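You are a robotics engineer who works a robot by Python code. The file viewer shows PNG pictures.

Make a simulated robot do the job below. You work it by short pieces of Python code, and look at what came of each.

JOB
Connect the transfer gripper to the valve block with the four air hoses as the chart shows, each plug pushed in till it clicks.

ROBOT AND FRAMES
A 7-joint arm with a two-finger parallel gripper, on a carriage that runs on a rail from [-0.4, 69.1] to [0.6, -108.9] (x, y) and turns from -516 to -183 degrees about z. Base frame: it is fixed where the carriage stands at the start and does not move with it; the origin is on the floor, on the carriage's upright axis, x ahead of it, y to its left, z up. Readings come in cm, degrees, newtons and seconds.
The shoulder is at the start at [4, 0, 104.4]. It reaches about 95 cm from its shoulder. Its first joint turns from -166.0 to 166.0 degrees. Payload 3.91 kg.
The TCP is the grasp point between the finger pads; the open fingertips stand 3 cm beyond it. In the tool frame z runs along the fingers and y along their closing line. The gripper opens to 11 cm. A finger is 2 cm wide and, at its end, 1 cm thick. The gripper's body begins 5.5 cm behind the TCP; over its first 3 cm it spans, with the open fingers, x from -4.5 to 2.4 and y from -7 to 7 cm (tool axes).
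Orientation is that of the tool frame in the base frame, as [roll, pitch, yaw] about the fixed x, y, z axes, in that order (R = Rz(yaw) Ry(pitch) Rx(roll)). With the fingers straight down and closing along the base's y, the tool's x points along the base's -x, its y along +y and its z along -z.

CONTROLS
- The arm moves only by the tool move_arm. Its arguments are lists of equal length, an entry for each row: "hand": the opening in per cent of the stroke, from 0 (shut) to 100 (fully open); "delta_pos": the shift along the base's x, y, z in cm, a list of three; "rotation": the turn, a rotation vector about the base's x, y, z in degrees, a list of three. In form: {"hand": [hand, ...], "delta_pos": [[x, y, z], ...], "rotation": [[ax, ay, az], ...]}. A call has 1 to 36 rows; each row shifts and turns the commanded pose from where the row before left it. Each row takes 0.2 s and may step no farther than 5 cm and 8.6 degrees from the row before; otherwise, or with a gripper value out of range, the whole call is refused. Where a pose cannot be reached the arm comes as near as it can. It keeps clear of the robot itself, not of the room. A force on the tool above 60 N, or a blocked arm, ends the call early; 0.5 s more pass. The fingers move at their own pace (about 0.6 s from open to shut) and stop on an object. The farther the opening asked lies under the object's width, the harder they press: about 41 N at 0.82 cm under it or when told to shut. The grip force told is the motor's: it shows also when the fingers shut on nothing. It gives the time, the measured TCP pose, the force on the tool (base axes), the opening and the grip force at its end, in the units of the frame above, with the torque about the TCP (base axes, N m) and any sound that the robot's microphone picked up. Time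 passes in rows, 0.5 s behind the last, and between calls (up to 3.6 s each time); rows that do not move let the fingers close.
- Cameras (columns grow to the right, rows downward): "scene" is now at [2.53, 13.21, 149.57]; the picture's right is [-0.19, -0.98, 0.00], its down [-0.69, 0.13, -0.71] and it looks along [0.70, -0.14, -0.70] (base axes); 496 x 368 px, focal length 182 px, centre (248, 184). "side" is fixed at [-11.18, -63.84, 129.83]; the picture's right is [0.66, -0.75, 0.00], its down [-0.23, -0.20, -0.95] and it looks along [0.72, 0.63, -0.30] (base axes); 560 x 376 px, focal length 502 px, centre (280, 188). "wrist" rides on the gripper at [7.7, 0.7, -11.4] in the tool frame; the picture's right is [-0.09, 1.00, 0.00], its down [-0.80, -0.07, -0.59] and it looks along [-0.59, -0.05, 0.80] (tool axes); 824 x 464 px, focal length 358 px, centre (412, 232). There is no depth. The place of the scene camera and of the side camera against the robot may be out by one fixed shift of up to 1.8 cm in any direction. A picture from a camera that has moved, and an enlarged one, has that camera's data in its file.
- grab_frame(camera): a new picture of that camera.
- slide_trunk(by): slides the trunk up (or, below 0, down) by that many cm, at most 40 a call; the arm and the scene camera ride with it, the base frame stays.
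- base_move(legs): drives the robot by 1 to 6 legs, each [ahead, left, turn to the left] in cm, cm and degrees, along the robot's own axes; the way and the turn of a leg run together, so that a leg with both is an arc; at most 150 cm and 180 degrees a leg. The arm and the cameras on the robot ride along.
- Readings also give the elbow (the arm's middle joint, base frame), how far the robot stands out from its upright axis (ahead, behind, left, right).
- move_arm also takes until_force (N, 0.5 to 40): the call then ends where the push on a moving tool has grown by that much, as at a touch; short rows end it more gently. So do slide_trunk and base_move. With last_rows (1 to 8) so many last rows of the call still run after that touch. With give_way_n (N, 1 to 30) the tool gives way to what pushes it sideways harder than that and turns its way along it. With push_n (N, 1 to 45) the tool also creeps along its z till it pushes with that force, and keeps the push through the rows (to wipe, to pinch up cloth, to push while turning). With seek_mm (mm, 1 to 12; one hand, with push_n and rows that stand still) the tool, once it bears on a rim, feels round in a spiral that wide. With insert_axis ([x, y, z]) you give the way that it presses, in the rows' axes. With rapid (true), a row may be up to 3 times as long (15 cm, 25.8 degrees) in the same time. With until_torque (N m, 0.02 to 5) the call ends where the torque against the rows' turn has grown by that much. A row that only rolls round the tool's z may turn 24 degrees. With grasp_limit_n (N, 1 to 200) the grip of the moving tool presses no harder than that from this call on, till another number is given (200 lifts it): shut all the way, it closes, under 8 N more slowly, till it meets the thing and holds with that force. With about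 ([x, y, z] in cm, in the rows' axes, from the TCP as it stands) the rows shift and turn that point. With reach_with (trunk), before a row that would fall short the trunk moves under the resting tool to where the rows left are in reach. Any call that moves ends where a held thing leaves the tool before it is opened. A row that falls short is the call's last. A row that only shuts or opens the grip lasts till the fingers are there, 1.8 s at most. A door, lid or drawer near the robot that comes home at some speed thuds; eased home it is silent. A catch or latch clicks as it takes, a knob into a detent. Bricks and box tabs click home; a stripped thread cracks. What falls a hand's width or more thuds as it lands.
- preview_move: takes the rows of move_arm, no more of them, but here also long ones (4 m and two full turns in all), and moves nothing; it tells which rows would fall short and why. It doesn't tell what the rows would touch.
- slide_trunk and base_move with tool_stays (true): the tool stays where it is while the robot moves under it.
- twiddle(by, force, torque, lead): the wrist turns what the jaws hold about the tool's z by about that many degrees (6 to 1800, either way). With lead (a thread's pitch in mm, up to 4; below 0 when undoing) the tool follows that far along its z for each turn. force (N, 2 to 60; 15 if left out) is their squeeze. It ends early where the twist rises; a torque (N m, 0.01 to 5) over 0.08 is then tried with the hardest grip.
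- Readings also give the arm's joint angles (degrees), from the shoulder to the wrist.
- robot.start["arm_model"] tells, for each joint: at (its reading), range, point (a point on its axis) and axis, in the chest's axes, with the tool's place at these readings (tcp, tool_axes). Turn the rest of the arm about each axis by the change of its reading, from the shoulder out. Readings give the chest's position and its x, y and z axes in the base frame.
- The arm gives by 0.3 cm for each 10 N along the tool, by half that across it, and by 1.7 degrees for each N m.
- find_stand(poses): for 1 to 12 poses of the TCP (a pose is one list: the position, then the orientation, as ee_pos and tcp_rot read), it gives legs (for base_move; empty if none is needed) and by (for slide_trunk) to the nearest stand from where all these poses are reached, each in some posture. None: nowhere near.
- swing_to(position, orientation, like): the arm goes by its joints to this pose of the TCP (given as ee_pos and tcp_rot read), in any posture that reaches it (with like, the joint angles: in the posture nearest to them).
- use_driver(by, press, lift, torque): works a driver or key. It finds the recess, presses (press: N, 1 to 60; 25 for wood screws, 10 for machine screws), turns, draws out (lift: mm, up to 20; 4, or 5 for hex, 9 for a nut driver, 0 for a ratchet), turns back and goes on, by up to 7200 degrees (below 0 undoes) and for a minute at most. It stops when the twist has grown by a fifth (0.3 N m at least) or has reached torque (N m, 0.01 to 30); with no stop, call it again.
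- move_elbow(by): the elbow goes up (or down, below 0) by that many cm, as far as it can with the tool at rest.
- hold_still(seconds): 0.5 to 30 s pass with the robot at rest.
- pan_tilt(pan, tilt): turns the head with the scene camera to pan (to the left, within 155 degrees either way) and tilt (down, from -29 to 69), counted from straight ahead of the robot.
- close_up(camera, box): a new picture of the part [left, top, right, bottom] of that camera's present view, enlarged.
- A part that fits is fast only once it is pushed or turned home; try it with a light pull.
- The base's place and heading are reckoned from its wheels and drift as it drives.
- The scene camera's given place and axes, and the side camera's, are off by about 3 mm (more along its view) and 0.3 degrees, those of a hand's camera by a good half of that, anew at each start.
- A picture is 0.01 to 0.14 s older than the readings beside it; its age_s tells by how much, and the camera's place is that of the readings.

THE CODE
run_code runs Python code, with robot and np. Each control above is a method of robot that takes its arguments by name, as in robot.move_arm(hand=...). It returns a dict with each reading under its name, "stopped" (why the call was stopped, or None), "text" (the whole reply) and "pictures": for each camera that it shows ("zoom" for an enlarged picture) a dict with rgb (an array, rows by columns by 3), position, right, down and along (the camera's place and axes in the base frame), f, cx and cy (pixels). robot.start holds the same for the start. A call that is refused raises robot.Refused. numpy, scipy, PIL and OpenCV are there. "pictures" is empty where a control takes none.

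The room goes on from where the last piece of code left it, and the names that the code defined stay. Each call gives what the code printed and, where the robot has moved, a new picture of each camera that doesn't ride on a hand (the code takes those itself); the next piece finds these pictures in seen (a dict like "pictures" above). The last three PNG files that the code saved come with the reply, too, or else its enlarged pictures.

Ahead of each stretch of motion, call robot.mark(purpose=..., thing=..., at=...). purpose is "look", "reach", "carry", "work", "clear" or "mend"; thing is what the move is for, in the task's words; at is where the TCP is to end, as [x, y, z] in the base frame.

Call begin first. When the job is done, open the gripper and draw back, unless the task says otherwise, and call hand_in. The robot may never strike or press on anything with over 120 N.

Request:
begin()

```text
The code runs in /workdir/runs/start0.
time_s: 0.0
ee_pos: [29.11, -34.49, 121.71]
tcp_rot: [179.9, 0.0, -179.9]
contact_force: [-0.3, 0.9, 0.1]
ft_torque: [0.01, -0.01, 0.0]
width: 11.0
gripper_force: 0.0
joint angles: [19.1, 4.8, -37.5, 91.9, 3.0, 84.3, -56.8]
elbow: [8.84, -4.28, 142.08]
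trunk travel left (down, up): [-48.9, 10.1]
robot x, y, heading: [-0.34, -0.03, 0.0]
stands out: [34.5, 20.9, 90.2, 129.9]
chest position: [0.06, 0.07, 104.41]
chest axes: [[1.0, 0.0, 0.0], [0.0, 1.0, 0.0], [0.0, 0.0, 1.0]]
head pan, tilt: [-10.9, 44.5]
at 0 s; pictures: scene, side
```

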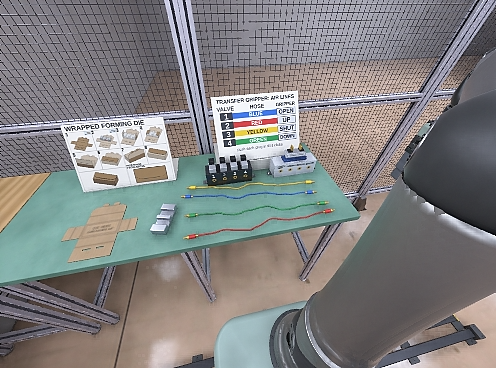

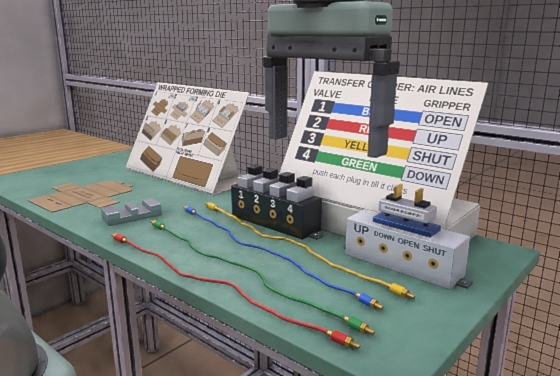

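```python
print(robot.start.keys())
print(robot.start['arm_model'])
for k,v in robot.start['pictures'].items():
    print(k,{a:b for a,b in v.items() if a!='rgb'})
from PIL import Image
def save(p,name,scale=1):
    im=Image.fromarray(p['rgb'])
    if scale!=1: im=im.resize((int(im.width*scale),int(im.height*scale)),Image.LANCZOS)
    im.save(name)
def info(p): print({a:b for a,b in p.items() if a!='rgb'})
r=robot.close_up(camera='side',box=[215,150,355,244]); z1=r['pictures']['zoom']; info(z1); print(z1['rgb'].shape); save(z1,'a.png')
r=robot.close_up(camera='side',box=[335,180,485,290]); z2=r['pictures']['zoom']; info(z2); save(z2,'b.png')
r=robot.grab_frame(camera='wrist'); w0=r['pictures']['wrist']; info(w0); save(w0,'c.png')
```

```text
dict_keys(['stopped', 'text', 'time_s', 'ee_pos', 'tcp_rot', 'contact_force', 'ft_torque', 'width', 'gripper_force', 'joint angles', 'elbow', 'trunk travel left (down, up)', 'robot x, y, heading', 'stands out', 'chest position', 'chest axes', 'head pan, tilt', 'pictures', 'arm_model'])
{'at': [19.08, 4.83, -37.52, 91.86, 2.96, 84.31, -56.81], 'range': [[-164.0, 164.0], [-84.0, 118.0], [-147.0, 147.0], [2.0, 147.0], [-164.0, 164.0], [-115.0, 115.0], [-172.0, 172.0]], 'point': [[4.0, 0.0, -16.0], [4.0, 0.0, 0.0], [4.91, -0.31, 11.36], [9.09, -4.2, 37.61], [15.74, -14.0, 40.23], [29.08, -34.38, 37.8], [29.08, -34.38, 30.8]], 'axis': [[0.0, 0.0, -1.0], [0.3268, 0.9451, 0.0], [0.0796, -0.0275, 0.9965], [0.8328, 0.5512, -0.0513], [0.545, -0.8326, -0.0991], [0.8367, 0.5476, 0.0001], [0.0001, -0.0001, -1.0]], 'slides': [False, False, False, False, False, False, False], 'tcp': [29.08, -34.38, 17.3], 'tool_axes': [[-1.0, -0.0002, -0.0001], [-0.0002, 1.0, -0.0001], [0.0001, -0.0001, -1.0]]}
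scene {'position': array([  2.53,  13.21, 149.57]), 'right': array([-0.1894, -0.9819,  0.    ]), 'down': array([-0.6884,  0.1328, -0.713 ]), 'along': array([ 0.7001, -0.1351, -0.7011]), 'f': 181.9, 'cx': 248.0, 'cy': 184.0, 'age_s': 0.121}
wrist {'position': array([ 21.29, -33.74, 133.12]), 'right': array([ 8.820e-02,  9.961e-01, -5.000e-04]), 'down': array([ 0.8006, -0.0706,  0.5951]), 'along': array([ 0.5927, -0.0529, -0.8037]), 'f': 358.3, 'cx': 412.0, 'cy': 232.0, 'age_s': 0.111}
side {'position': array([-11.18, -63.84, 129.83]), 'right': array([ 0.6592, -0.7519,  0.    ]), 'down': array([-0.2274, -0.1993, -0.9532]), 'along': array([ 0.7167,  0.6284, -0.3024]), 'f': 502.1, 'cx': 280.0, 'cy': 188.0, 'age_s': 0.136}
{'position': array([-11.18, -63.84, 129.83]), 'right': array([ 0.6592, -0.7519,  0.    ]), 'down': array([-0.2274, -0.1993, -0.9532]), 'along': array([ 0.7167,  0.6284, -0.3024]), 'f': 2008.6, 'cx': 260.0, 'cy': 152.0, 'age_s': 0.136}
(376, 560, 3)
{'position': array([-11.18, -63.84, 129.83]), 'right': array([ 0.6592, -0.7519,  0.    ]), 'down': array([-0.2274, -0.1993, -0.9532]), 'along': array([ 0.7167,  0.6284, -0.3024]), 'f': 1716.4, 'cx': -164.4, 'cy': 27.3, 'age_s': 0.136}
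{'position': array([ 21.29, -33.74, 133.12]), 'right': array([ 8.820e-02,  9.961e-01, -5.000e-04]), 'down': array([ 0.8006, -0.0706,  0.5951]), 'along': array([ 0.5927, -0.0529, -0.8037]), 'f': 358.3, 'cx': 412.0, 'cy': 232.0, 'age_s': 0.111}
at 0 s; pictures: a.png, b.png, c.png
```

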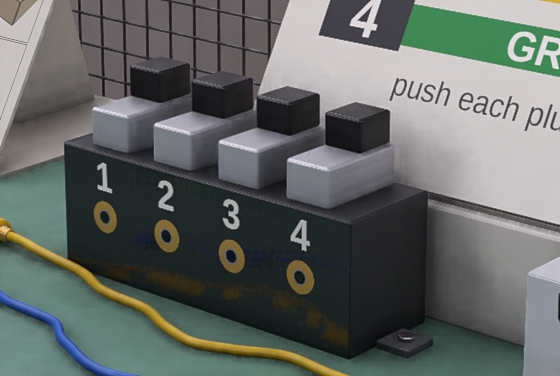

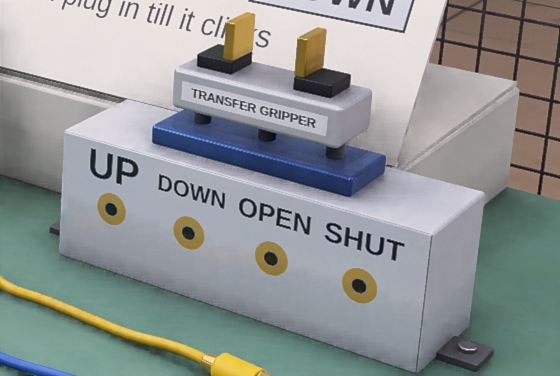

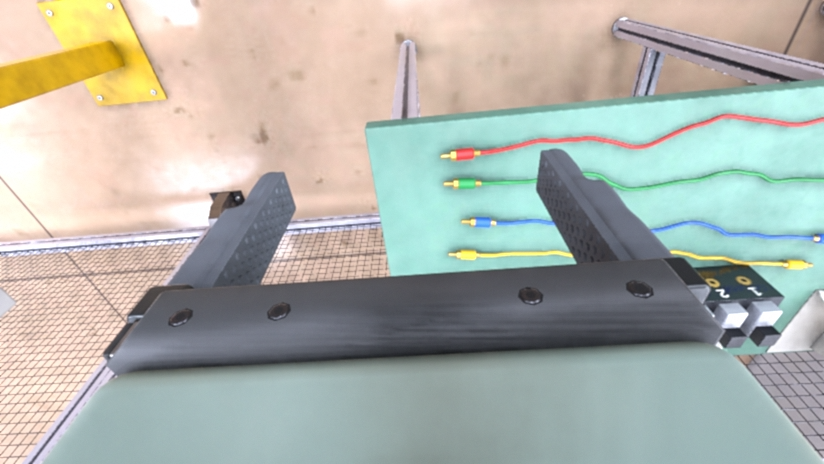

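```python
S0=robot.start['pictures']
r=robot.close_up(camera='scene',box=[200,85,330,195]); z3=r['pictures']['zoom']; info(z3); print(z3['rgb'].shape); save(z3,'a.png',2)
r=robot.close_up(camera='side',box=[310,270,430,360]); z4=r['pictures']['zoom']; info(z4); save(z4,'b.png',2)
r=robot.close_up(camera='side',box=[105,185,235,255]); z5=r['pictures']['zoom']; info(z5); save(z5,'c.png',2)
```

```text
{'position': array([  2.53,  13.21, 149.57]), 'right': array([-0.1894, -0.9819,  0.    ]), 'down': array([-0.6884,  0.1328, -0.713 ]), 'along': array([ 0.7001, -0.1351, -0.7011]), 'f': 608.4, 'cx': 191.1, 'cy': 331.2, 'age_s': 0.121}
(368, 496, 3)
{'position': array([-11.18, -63.84, 129.83]), 'right': array([ 0.6592, -0.7519,  0.    ]), 'down': array([-0.2274, -0.1993, -0.9532]), 'along': array([ 0.7167,  0.6284, -0.3024]), 'f': 2097.8, 'cx': -96.0, 'cy': -342.6, 'age_s': 0.136}
{'position': array([-11.18, -63.84, 129.83]), 'right': array([ 0.6592, -0.7519,  0.    ]), 'down': array([-0.2274, -0.1993, -0.9532]), 'along': array([ 0.7167,  0.6284, -0.3024]), 'f': 2163.1, 'cx': 753.8, 'cy': 50.2, 'age_s': 0.136}
at 0 s; pictures: a.png, b.png, c.png
```

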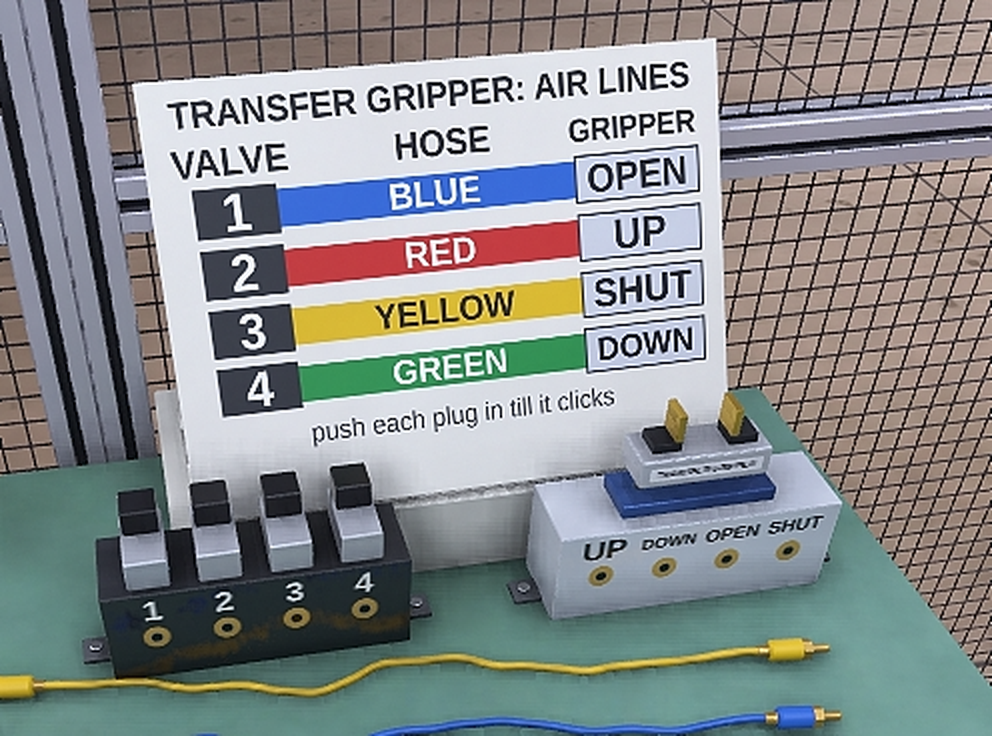

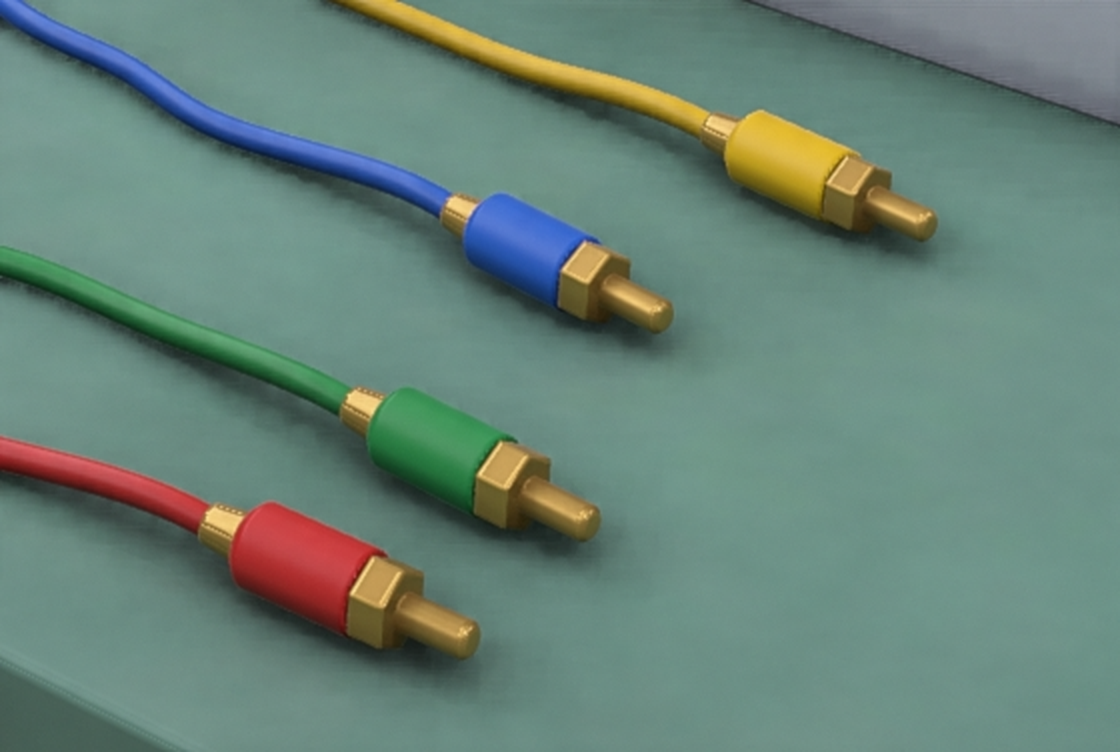

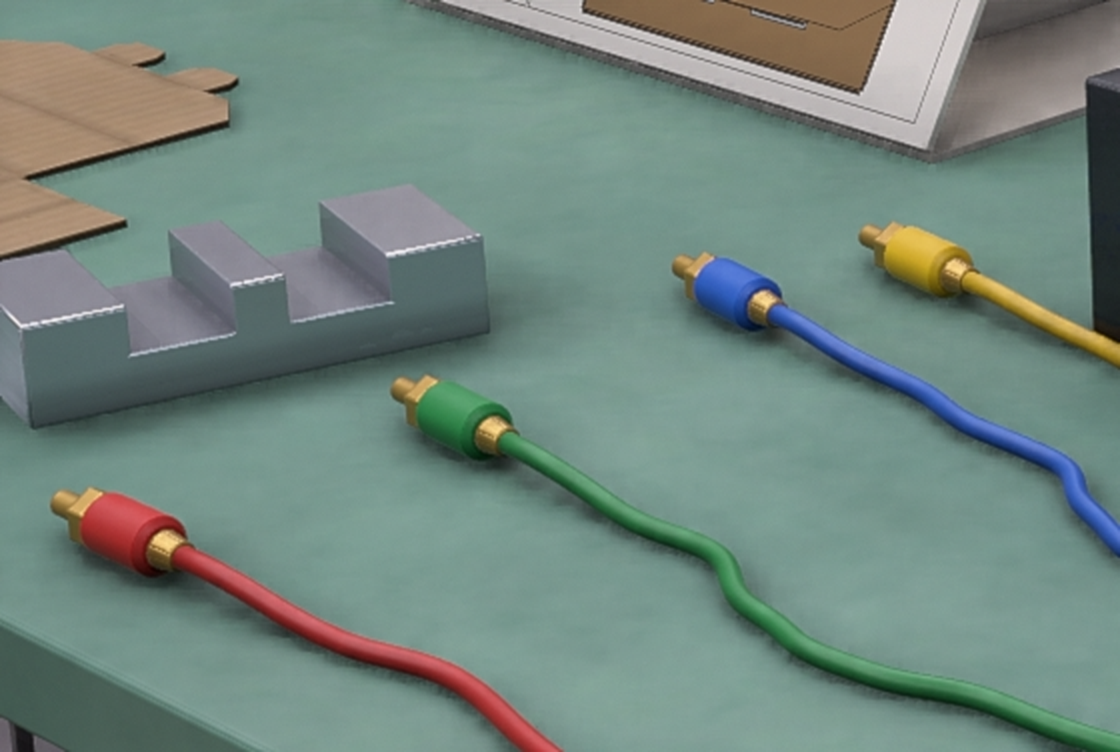

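```python
def zoom(cam,box,name=None,scale=1):
    p=robot.close_up(camera=cam,box=box)['pictures']['zoom']
    if name: save(p,name,scale)
    return p
z6=zoom('wrist',[420,135,570,275],'a.png',1.5); info(z6); print(z6['rgb'].shape)
z7=zoom('scene',[275,165,355,225],'b.png',2); info(z7)
z8=zoom('scene',[165,178,250,243],'c.png',2); info(z8)
```

```text
{'position': array([ 21.29, -33.74, 133.12]), 'right': array([ 8.820e-02,  9.961e-01, -5.000e-04]), 'down': array([ 0.8006, -0.0706,  0.5951]), 'along': array([ 0.5927, -0.0529, -0.8037]), 'f': 1187.5, 'cx': 136.9, 'cy': 321.5, 'age_s': 0.111}
(464, 824, 3)
{'position': array([  2.53,  13.21, 149.57]), 'right': array([-0.1894, -0.9819,  0.    ]), 'down': array([-0.6884,  0.1328, -0.713 ]), 'along': array([ 0.7001, -0.1351, -0.7011]), 'f': 1115.5, 'cx': -162.9, 'cy': 116.5, 'age_s': 0.121}
{'position': array([  2.53,  13.21, 149.57]), 'right': array([-0.1894, -0.9819,  0.    ]), 'down': array([-0.6884,  0.1328, -0.713 ]), 'along': array([ 0.7001, -0.1351, -0.7011]), 'f': 1029.7, 'cx': 477.3, 'cy': 34.0, 'age_s': 0.121}
at 0 s; pictures: a.png, b.png, c.png
```

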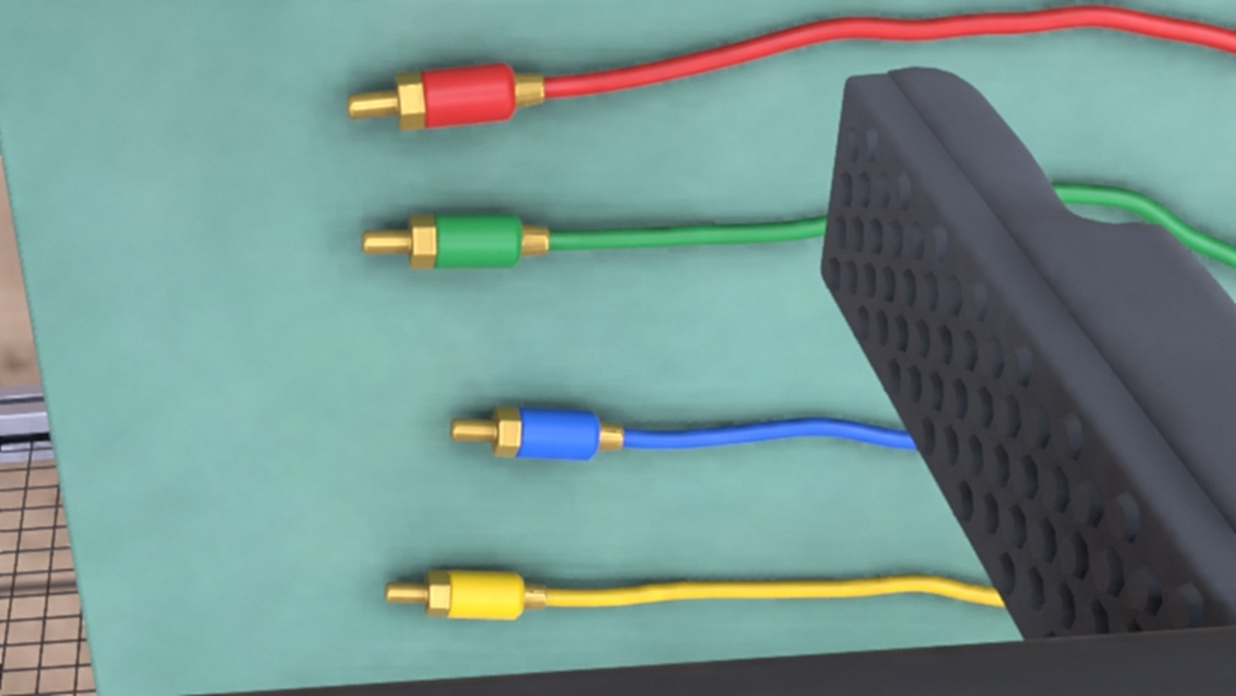

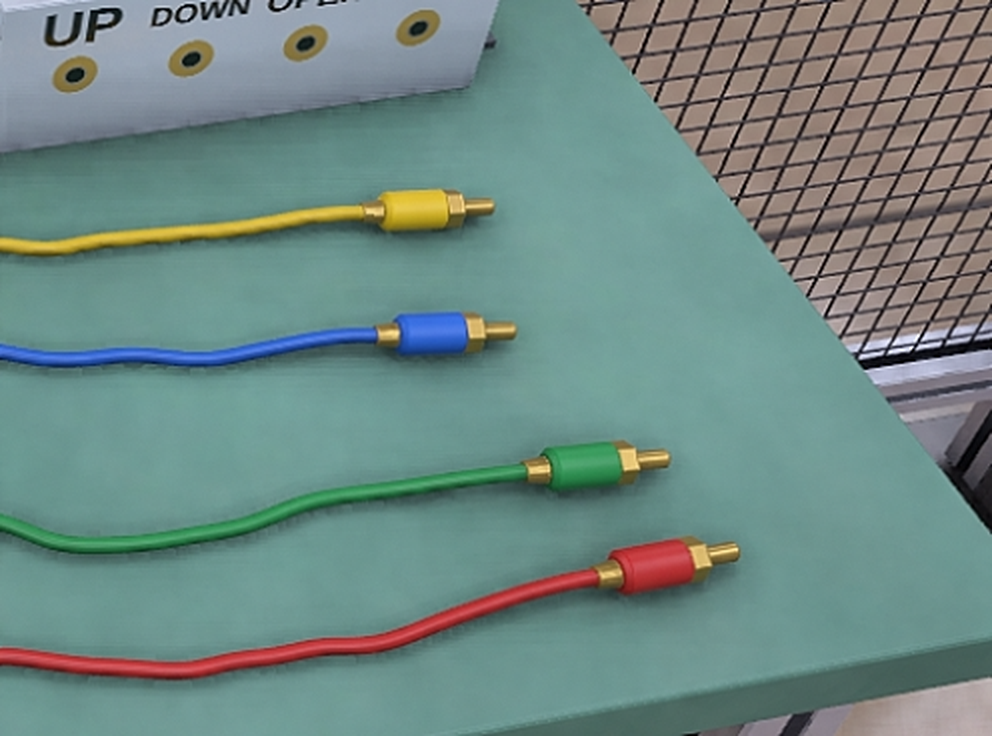

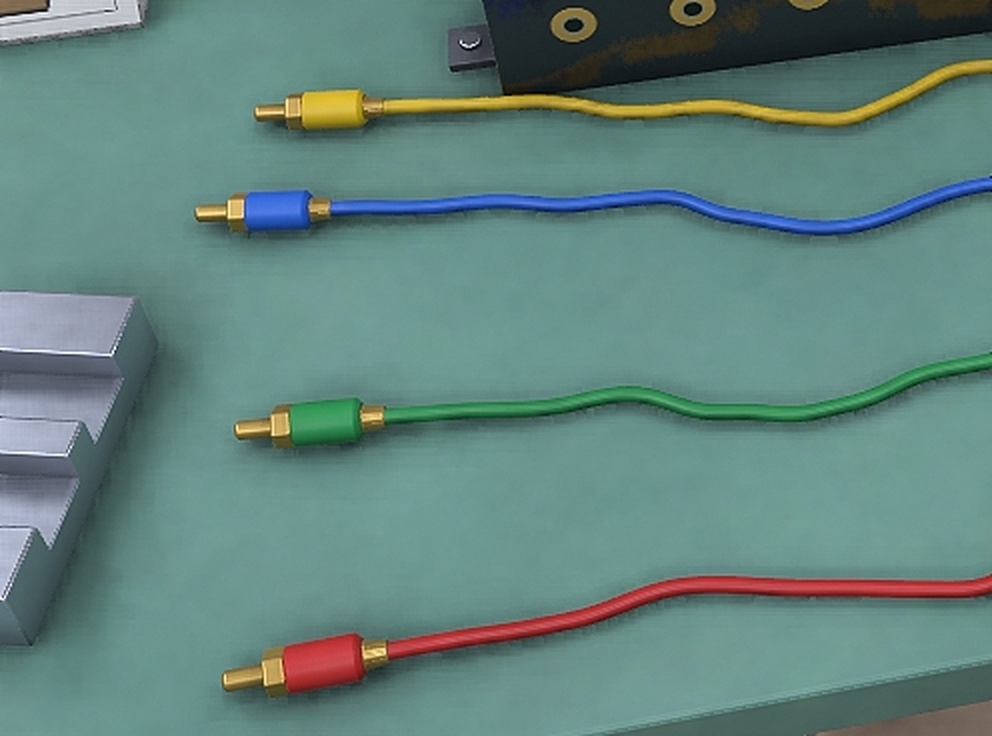

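```python
def ray(p,u,v,s=1):
    u=u/s; v=v/s
    d=p['along']+p['right']*(u-p['cx'])/p['f']+p['down']*(v-p['cy'])/p['f']
    return np.array(p['position'],float), d/np.linalg.norm(d)
def tri(rays):
    A=np.zeros((3,3)); b=np.zeros(3)
    for o,d in rays:
        M=np.eye(3)-np.outer(d,d); A+=M; b+=M@o
    x=np.linalg.solve(A,b)
    res=[np.linalg.norm((np.eye(3)-np.outer(d,d))@(x-o)) for o,d in rays]
    return x,np.round(res,2)
def proj(p,X,s=1):
    d=np.array(X,float)-p['position']; z=d@p['along']
    return np.array([(d@p['right'])/z*p['f']+p['cx'],(d@p['down'])/z*p['f']+p['cy']])*s
def onz(r,z):
    o,d=r; return o+d*(z-o[2])/d[2]
np.set_printoptions(precision=2,suppress=True,linewidth=150)
# right plugs: tip, hose end of barb
obs={
'Rtip':[(z6,349,105,1.5),(z7,739,550,2),(z4,470,640,2)],
'Gtip':[(z6,363,242,1.5),(z7,669,457,2),(z4,590,523,2)],
'Btip':[(z6,452,430,1.5),(z7,517,329,2),(z4,663,316,2)],
'Ytip':[(z6,387,593,1.5),(z7,495,206,2),(z4,928,225,2)],
'Rend':[(z6,544,88,1.5),(z7,596,577,2),(z4,208,523,2)],
'Gend':[(z6,549,240,1.5),(z7,525,472,2),(z4,349,405,2)],
'Bend':[(z6,623,437,1.5),(z7,376,335,2),(z4,448,211,2)],
'Yend':[(z6,546,597,1.5),(z7,362,213,2),(z4,708,128,2)],
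}
for k,o in obs.items():
    rs=[ray(*a) for a in o]
    print(k,*tri(rs),'| sc+side',*tri(rs[1:]))
obsL={
'Rtip':[(z8,222,681,2),(z5,58,499,2)],
'Gtip':[(z8,234,430,2),(z5,397,386,2)],
'Btip':[(z8,195,213,2),(z5,678,264,2)],
'Ytip':[(z8,255,112,2),(z5,866,234,2)],
'Rend':[(z8,387,650,2),(z5,180,556,2)],
'Gend':[(z8,385,415,2),(z5,506,441,2)],
'Bend':[(z8,331,208,2),(z5,775,314,2)],
'Yend':[(z8,384,107,2),(z5,967,280,2)],
'V1':[(z3,157,636,2),(z1,105,216,1)],
'V2':[(z3,227,627,2),(z1,166,235,1)],
'V3':[(z3,296,617,2),(z1,231,256,1)],
'V4':[(z3,364,608,2),(z1,300,277,1)],
'UP':[(z3,600,575,2),(z2,111,208,1)],
'DOWN':[(z3,663,567,2),(z2,188,233,1)],
'OPEN':[(z3,726,558,2),(z2,270,258,1)],
'SHUT':[(z3,787,550,2),(z2,359,285,1)],
}
for k,o in obsL.items():
    rs=[ray(*a) for a in o]
    print(k,*tri(rs))
z9=zoom('wrist',[680,225,824,365],'a.png',1.5); info(z9)
```

```text
Rtip [ 42.31 -31.96  87.12] [0.39 0.29 0.32] | sc+side [ 42.15 -32.16  87.1 ] [0.2 0.2]
Gtip [ 46.64 -31.69  87.12] [0.37 0.26 0.31] | sc+side [ 46.49 -31.88  87.09] [0.2 0.2]
Btip [ 53.51 -29.15  87.19] [0.36 0.24 0.32] | sc+side [ 53.38 -29.32  87.13] [0.21 0.21]
Ytip [ 60.01 -31.37  87.19] [0.36 0.23 0.3 ] | sc+side [ 59.9  -31.54  87.12] [0.19 0.19]
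Rend [ 42.24 -26.57  87.09] [0.41 0.27 0.33] | sc+side [ 42.06 -26.76  87.05] [0.2 0.2]
Gend [ 47.02 -26.3   87.11] [0.39 0.25 0.32] | sc+side [ 46.87 -26.48  87.05] [0.19 0.19]
Bend [ 54.27 -23.78  87.15] [0.35 0.23 0.34] | sc+side [ 54.15 -23.94  87.06] [0.21 0.21]
Yend [ 60.7  -26.01  87.14] [0.33 0.2  0.29] | sc+side [ 60.6  -26.16  87.06] [0.17 0.17]
Rtip [40.91 30.57 87.12] [0.08 0.08]
Gtip [51.2  30.74 87.11] [0.08 0.08]
Btip [62.44 32.88 87.08] [0.08 0.08]
Ytip [67.81 30.78 87.08] [0.09 0.09]
Rend [41.03 25.21 87.07] [0.1 0.1]
Gend [50.81 25.31 87.11] [0.11 0.11]
Bend [61.64 27.5  87.08] [0.1 0.1]
Yend [67.01 25.41 87.14] [0.09 0.09]
V1 [67.21 17.01 90.32] [0.1 0.1]
V2 [67.23 12.04 90.31] [0.09 0.09]
V3 [67.34  7.06 90.25] [0.14 0.14]
V4 [67.41  2.06 90.24] [0.12 0.12]
UP [ 67.61 -15.92  90.27] [0.16 0.16]
DOWN [ 67.67 -20.91  90.18] [0.17 0.17]
OPEN [ 67.67 -25.93  90.24] [0.2 0.2]
SHUT [ 67.77 -30.94  90.2 ] [0.17 0.17]
{'position': array([ 21.29, -33.74, 133.12]), 'right': array([ 0.09,  1.  , -0.  ]), 'down': array([ 0.8 , -0.07,  0.6 ]), 'along': array([ 0.59, -0.05, -0.8 ]), 'f': 1187.5, 'cx': -541.5, 'cy': 23.2, 'age_s': 0.111}
at 0 s; pictures: a.png
```

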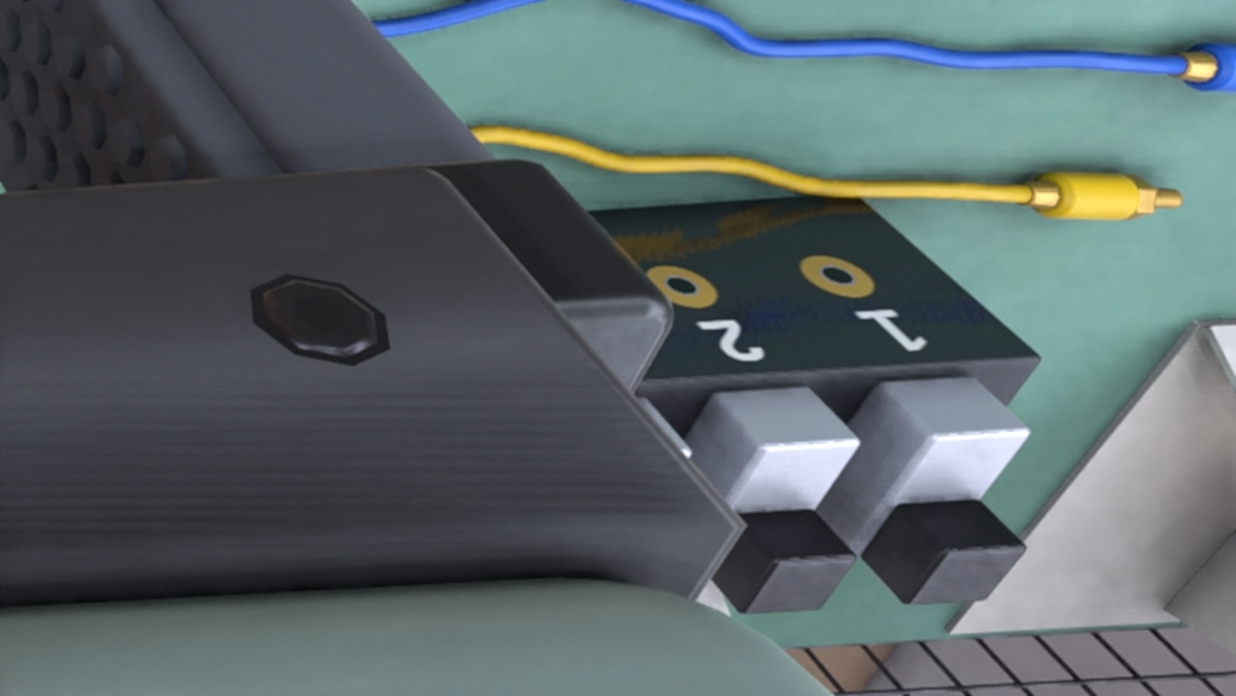

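```python
def onx(r,x):
    o,d=r; return o+d*(x-o[0])/d[0]
ob={
'valve TL front':[(z3,101,599,2),(z1,65,143,1)],
'valve TR front':[(z3,411,561,2),(z1,351,222,1)],
'valve BR front':[(z3,409,640,2),(z1,351,358,1)],
'valve BL front':[(z3,117,678,2),(z1,68,261,1)],
'valve TR back':[(z3,391,502,2),(z1,427,191,1)],
'grey4 top front R':[(z3,382,531,2),(z1,334,172,1)],
'grey4 top front L':[(z3,339,536,2),(z1,287,160,1)],
'black4 top front R':[(z3,370,479,2),(z1,360,113,1)],
'black4 top front L':[(z3,334,483,2),(z1,325,107,1)],
'black1 top front L':[(z3,120,508,2),(z1,130,64,1)],
'grip TL front':[(z3,554,541,2),(z2,64,131,1)],
'grip TR front':[(z3,842,508,2),(z2,432,235,1)],
'grip BR front':[(z3,817,583,2),(z2,418,373,1)],
'grip BL front':[(z3,553,618,2),(z2,59,253,1)],
'blue top front L':[(z3,620,505,2),(z2,153,125,1)],
'blue top front R':[(z3,775,487,2),(z2,352,177,1)],
'tg top front L':[(z3,637,459,2),(z2,175,72,1)],
'tg top front R':[(z3,772,445,2),(z2,346,112,1)],
'jaw R top front':[(z3,738,405,2),(z2,302,36,1)],
}
for k,o in ob.items(): print(k,*tri([ray(*a) for a in o]))
sc=S0['scene']; sd=S0['side']
for nm,(u,v) in {'tableFR':(360,214),'tableFL':(0,281),'tableBR':(312,144)}.items(): print(nm,onz(ray(sc,u,v),86.2))
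z10=zoom('side',[230,0,430,170],'a.png',2); info(z10)
z11=zoom('scene',[370,60,496,220],'b.png',2)
for X in [[29.11,-34.49,121.71],[29.11,-34.49-5.5,118.71],[29.11,-34.49+5.5,118.71],[29.11-2.4,-34.49-7,127.2],[29.11-2.4,-34.49+7,127.2],[29.11+4.5,-34.49-7,127.2]]:
    print(X,proj(z10,X,2))
```

```text
valve TL front [67.31 20.32 94.2 ] [0.17 0.17]
valve TR front [67.43 -1.38 94.18] [0.07 0.07]
valve BR front [67.58 -1.39 86.32] [0.07 0.07]
valve BL front [67.28 20.38 86.64] [0.12 0.12]
valve TR back [74.32 -1.29 94.2 ] [0.14 0.14]
grey4 top front R [68.37  0.54 96.37] [0.12 0.12]
grey4 top front L [68.16  3.63 96.48] [0.18 0.18]
black4 top front R [70.97  0.89 99.01] [0.11 0.11]
black4 top front L [71.11  3.43 98.87] [0.16 0.16]
black1 top front L [70.91 18.23 98.82] [0.28 0.28]
grip TL front [ 68.08 -12.13  93.82] [0.08 0.08]
grip TR front [ 67.68 -34.39  93.97] [0.02 0.02]
grip BR front [ 67.82 -34.48  86.31] [0.13 0.13]
grip BL front [ 67.52 -12.62  86.49] [0.21 0.21]
blue top front L [ 69.33 -17.35  95.25] [0.2 0.2]
blue top front R [ 69.21 -29.36  95.35] [0.14 0.14]
tg top front L [ 69.89 -18.29  98.63] [0.33 0.33]
tg top front R [ 69.73 -28.51  98.72] [0.24 0.24]
jaw R top front [ 70.34 -25.41 102.08] [0.24 0.24]
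tableFR [ 38.91 -42.35  86.2 ]
tableFL [37.18 87.9  86.2 ]
tableBR [ 93.9  -46.14  86.2 ]
{'position': array([-11.18, -63.84, 129.83]), 'right': array([ 0.66, -0.75,  0.  ]), 'down': array([-0.23, -0.2 , -0.95]), 'along': array([ 0.72,  0.63, -0.3 ]), 'f': 1110.6, 'cx': 169.4, 'cy': 415.8, 'age_s': 0.136}
[29.11, -34.49, 121.71] [539.21 507.11]
[29.11, -39.99, 118.71] [744.53 675.65]
[29.11, -28.990000000000002, 118.71] [353.38 605.62]
[26.71, -41.49, 127.2] [771.03 272.88]
[26.71, -27.490000000000002, 127.2] [235.84 247.64]
[33.61, -41.49, 127.2] [940.73 257.49]
at 0 s; pictures: a.png, b.png
```

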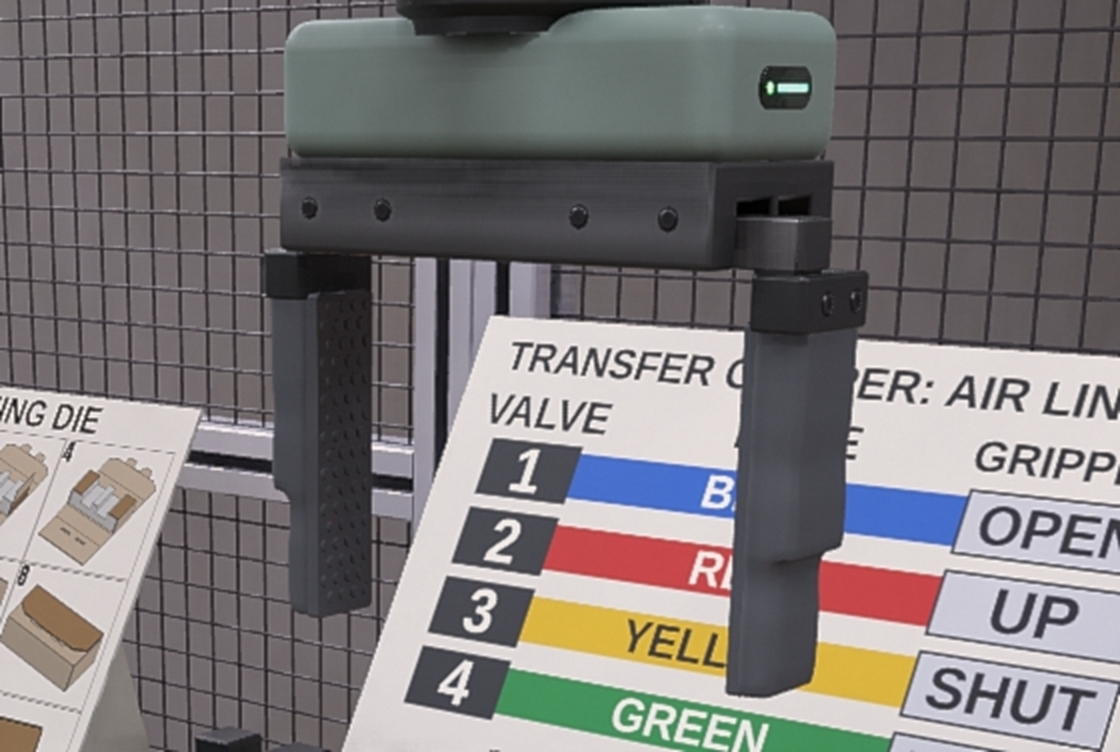

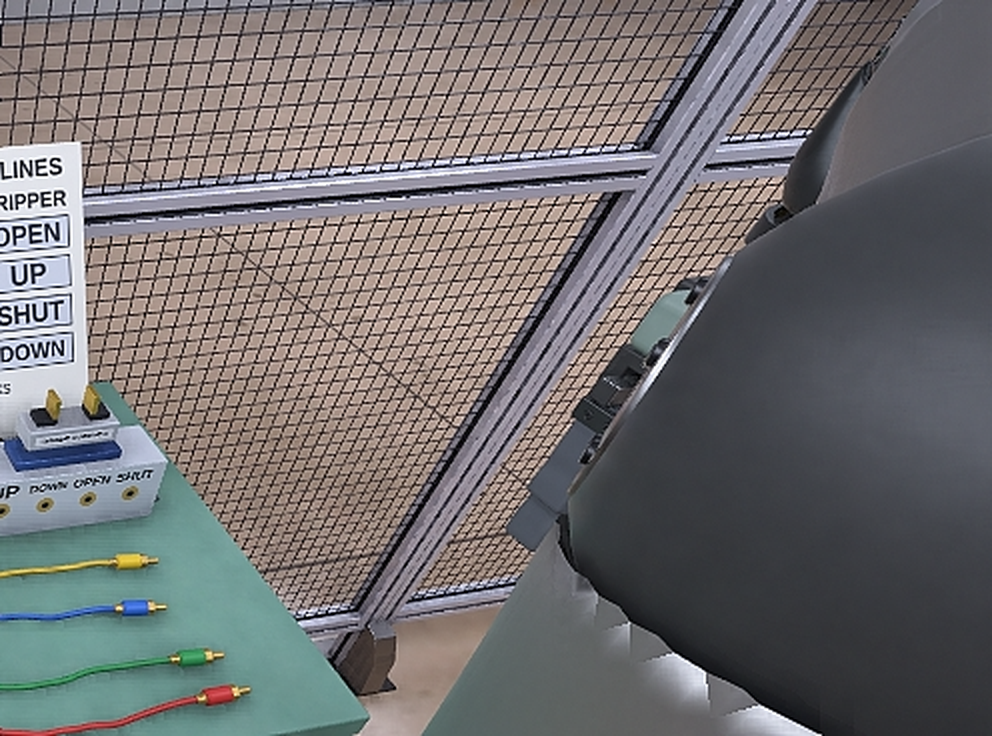

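```python
from scipy.optimize import least_squares
from scipy.spatial.transform import Rotation as Rot
pts=dict(obs)
pts['V1']=obsL['V1']+[(z9,836,276,1.5)]
pts['V2']=obsL['V2']+[(z9,681,286,1.5)]
pts['LYtip']=obsL['Ytip']+[(z9,1181,198,1.5)]
pts['LYend']=obsL['Yend']+[(z9,1030,193,1.5)]
pts['LBend']=obsL['Bend']+[(z9,1185,65,1.5)]
pts['vTL']=ob['valve TL front']+[(z9,1041,357,1.5)]
def camname(p):
    x=p['position'][0]
    return 'scene' if abs(x-2.53)<.1 else 'side' if abs(x+11.18)<.1 else 'wrist'
fing=[([28.11,-28.99,118.71],(z10,318,617,2)),([30.11,-28.99,118.71],(z10,371,608,2)),([28.11,-39.99,118.71],(z10,727,694,2))]
def adj(r,c,x):
    o,d=r
    i={'scene':0,'side':1,'wrist':2}[c]
    o=o+x[3+6*i:6+6*i]+(x[:3] if i<2 else 0)
    d=Rot.from_rotvec(np.radians(x[6+6*i:9+6*i])).apply(d)
    return o,d
def res(x):
    out=[]
    for k,o in pts.items():
        rs=[adj(ray(*a),camname(a[0]),x) for a in o]
        X,_=tri(rs)
        for oo,d in rs: out+=list(np.cross(X-oo,d)/0.06)
    for X,a in fing:
        oo,d=adj(ray(*a),'side',x); out+=list(np.cross(np.array(X)-oo,d)/0.1)
    out+=list(x[:3]/1.2)
    for i,s in enumerate([1,1,.55]):
        out+=list(x[3+6*i:6+6*i]/(0.25*s))+list(x[6+6*i:9+6*i]/(0.25*s))
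    return np.array(out)
f=least_squares(res,np.zeros(21)); cal=f.x; print(cal.reshape(-1,3), f.cost)
print(np.sqrt(np.diag(np.linalg.inv(f.jac.T@f.jac)))[:3])
def T(o): return tri([adj(ray(*a),camname(a[0]),cal) for a in o])
P={}
for k,o in obs.items(): P['r'+k],e=T(o); print('r'+k,P['r'+k],e)
for k,o in obsL.items(): P[('l' if k[1:] in('tip','end') else '')+k],e=T(o); print(k,*T(o))
for k,o in ob.items(): print(k,*T(o))
```

```text
[[ 0.79  0.55 -0.17]
 [-0.08 -0.01 -0.13]
 [ 0.06  0.02 -0.19]
 [ 0.11  0.03  0.13]
 [-0.    0.01  0.01]
 [ 0.02  0.01 -0.01]
 [ 0.04 -0.02 -0.01]] 8.798465318023737
[0.31 0.25 0.26]
rRtip [ 42.69 -31.61  87.06] [0.04 0.03 0.02]
rGtip [ 47.02 -31.35  87.05] [0.02 0.02 0.01]
rBtip [ 53.91 -28.81  87.1 ] [0.01 0.01 0.02]
rYtip [ 60.39 -31.04  87.1 ] [0.03 0.02 0.01]
rRend [ 42.65 -26.22  87.01] [0.02 0.01 0.01]
rGend [ 47.43 -25.96  87.01] [0.02 0.01 0.01]
rBend [ 54.69 -23.44  87.04] [0.02 0.02 0.04]
rYend [ 61.11 -25.68  87.04] [0.03 0.03 0.01]
Rtip [41.58 30.95 87.12] [0.02 0.02]
Gtip [51.83 31.08 87.12] [0.02 0.02]
Btip [63.   33.18 87.1 ] [0.01 0.01]
Ytip [68.34 31.06 87.11] [0.01 0.01]
Rend [41.7  25.61 87.07] [0. 0.]
Gend [51.43 25.68 87.11] [0. 0.]
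Bend [62.21 27.82 87.1 ] [0. 0.]
Yend [67.55 25.72 87.15] [0.01 0.01]
V1 [67.74 17.35 90.32] [0.02 0.02]
V2 [67.75 12.4  90.3 ] [0.03 0.03]
V3 [67.86  7.43 90.24] [0. 0.]
V4 [67.91  2.45 90.22] [0.02 0.02]
UP [ 68.07 -15.48  90.24] [0. 0.]
DOWN [ 68.12 -20.46  90.16] [0. 0.]
OPEN [ 68.1  -25.46  90.22] [0.02 0.02]
SHUT [ 68.19 -30.45  90.19] [0.01 0.01]
valve TL front [67.84 20.65 94.18] [0.05 0.05]
valve TR front [67.93 -0.99 94.15] [0.08 0.08]
valve BR front [68.08 -0.99 86.32] [0.08 0.08]
valve BL front [67.81 20.71 86.65] [0.01 0.01]
valve TR back [74.78 -0.91 94.17] [0. 0.]
grey4 top front R [68.87  0.92 96.33] [0.02 0.02]
grey4 top front L [68.66  4.   96.44] [0.04 0.04]
black4 top front R [71.45  1.26 98.96] [0.02 0.02]
black4 top front L [71.6   3.79 98.82] [0.02 0.02]
black1 top front L [71.42 18.54 98.79] [0.16 0.16]
grip TL front [ 68.55 -11.71  93.79] [0.08 0.08]
grip TR front [ 68.08 -33.89  93.94] [0.16 0.16]
grip BR front [ 68.23 -33.98  86.31] [0.06 0.06]
grip BL front [ 67.99 -12.18  86.48] [0.05 0.05]
blue top front L [ 69.78 -16.91  95.22] [0.03 0.03]
blue top front R [ 69.62 -28.88  95.32] [0.03 0.03]
tg top front L [ 70.33 -17.86  98.58] [0.17 0.17]
tg top front R [ 70.14 -28.05  98.67] [0.07 0.07]
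jaw R top front [ 70.75 -24.96 102.02] [0.08 0.08]
at 0 s; pictures: none, as the robot has not moved
```

```python
from scipy.interpolate import CubicSpline, PchipInterpolator
from scipy.spatial.transform import Slerp
TILT=15.
def Rtool(psi,th=TILT,roll=0):
    return Rot.from_euler('z',psi,degrees=True)*Rot.from_euler('x',roll,degrees=True)*Rot.from_euler('y',-th,degrees=True)*Rot.from_matrix(np.diag([-1.,1,-1]))
last=robot.start
def pose(r=None):
    r=r or last
    return np.array(r['ee_pos'],float),Rot.from_euler('xyz',r['tcp_rot'],degrees=True)
cmd={'p':pose()[0],'R':pose()[1],'h':100.}
def plan(wps,step=4.0,ang=7.0,p0=None,R0=None,h0=None,ease=True):
    """wps: list of (pos,Rot,hand); smooth rows through them"""
    ps=[cmd['p'] if p0 is None else p0]+[np.array(w[0],float) for w in wps]
    Rs=[cmd['R'] if R0 is None else R0]+[w[1] for w in wps]
    hs=[cmd['h'] if h0 is None else h0]+[w[2] for w in wps]
    c=[0]
    for i in range(len(wps)):
        c.append(c[-1]+max(np.linalg.norm(ps[i+1]-ps[i])/step,np.degrees((Rs[i+1]*Rs[i].inv()).magnitude())/ang,1e-3))
    c=np.array(c); fp=PchipInterpolator(c,np.array(ps)); fr=Slerp(c,Rot.concatenate(Rs))
    n=max(1,int(np.ceil(c[-1])))
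    while True:
        w=np.ones(n)
        if ease and n>=4: w[0]=.5; w[-1]=.35; w[-2]=.75
        t=np.concatenate([[0],np.cumsum(w)])/w.sum()*c[-1]; t[-1]=c[-1]
        Pp=fp(t); RR=fr(t)
        dp=np.diff(Pp,axis=0); dr=np.array([(RR[i+1]*RR[i].inv()).as_rotvec(degrees=True) for i in range(n)])
        if np.linalg.norm(dp,axis=1).max()<=min(4.9,step*1.15) and np.linalg.norm(dr,axis=1).max()<=min(8.5,ang*1.15): break
        n+=1
    return dict(hand=[float(x) for x in np.interp(t[1:],c,hs)],delta_pos=dp.tolist(),rotation=dr.tolist())
def show(r):
    print({k:r.get(k) for k in ['time_s','ee_pos','tcp_rot','contact_force','ft_torque','width','gripper_force','joint angles','stopped']})
    for k in r:
        if k not in robot.start: print('  ',k,r[k])
def go(wps,step=4.0,ang=7.0,ease=True,**kw):
    global last
    rows=plan(wps,step,ang,ease=ease)
    r=robot.move_arm(**rows,**kw); last=r
    cmd.update(p=np.array(wps[-1][0],float),R=wps[-1][1],h=wps[-1][2])
    p,R=pose(r); print('rows',len(rows['hand']),'err',p-cmd['p'],(R*cmd['R'].inv()).as_rotvec(degrees=True)); show(r)
    return r
def plug(k):
    t,e=P[k+'tip'],P[k+'end']; d=t-e; d[2]=0; d/=np.linalg.norm(d)
    return e+d*2.1,np.degrees(np.arctan2(d[1],d[0]))
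for k in ['lY','lB','lG','lR','rY','rB','rG','rR']: print(k,*plug(k))
c,psi=plug('lY')
wp=[([50,-2,111],Rtool(42,8),65),([66.8,24,102],Rtool(psi),36)]
print(robot.preview_move(**plan(wp))['text'])
```

```text
lY [67.86 27.8  87.15] 81.52570930643688
lB [62.51 29.9  87.1 ] 81.54250670237448
lG [51.59 27.77 87.11] 85.83125077469953
lR [41.65 27.71 87.07] 91.2815723541109
rY [ 60.83 -27.76  87.04] -97.61275122185839
rB [ 54.39 -25.52  87.04] -98.28381147026529
rG [ 47.27 -28.05  87.01] -94.33433727352026
rR [ 42.66 -28.32  87.01] -89.50884745736947
every row is in reach
at 0 s; pictures: scene, side
```

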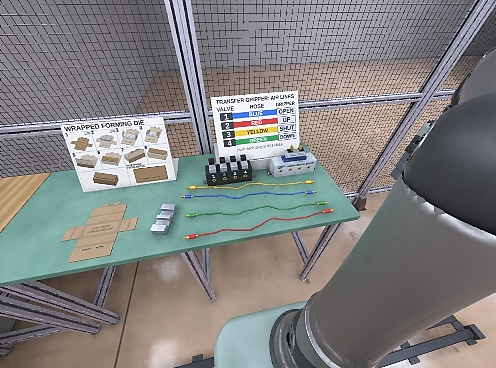

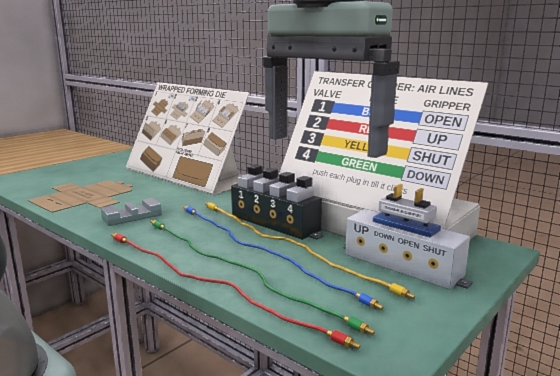

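```python
print(onz(adj(ray(z5,931,153,2),'side',cal),86.2))
def wpic(name=None,scale=1):
    p=robot.grab_frame(camera='wrist')['pictures']['wrist']
    if name: save(p,name,scale)
    return p
robot.mark(purpose='reach',thing='yellow hose, left plug',at=[67.8,27.2,89.5])
r=go([([57,8,108],Rtool(55,12),50)])
w1=wpic('a.png',1.5)
zz=zoom('side',[170,20,370,220],'b.png',2)
```

```text
[76.56 37.51 86.2 ]
rows 14 err [-0.11  0.44 -0.07] [-0.33 -0.13 -0.16]
{'time_s': 3.5, 'ee_pos': [56.89, 8.44, 107.93], 'tcp_rot': [-179.7, 11.8, -125.1], 'contact_force': [-0.1, -0.3, -0.7], 'ft_torque': [0.03, 0.02, -0.01], 'width': 5.49, 'gripper_force': 0.0, 'joint angles': [-10.0, 19.4, -5.5, 94.3, 12.5, 59.1, -55.8], 'stopped': None}
   joints allow a turn about the tool's z of [260.0, -170.0]
at 4 s; pictures: scene, side, a.png, b.png
```

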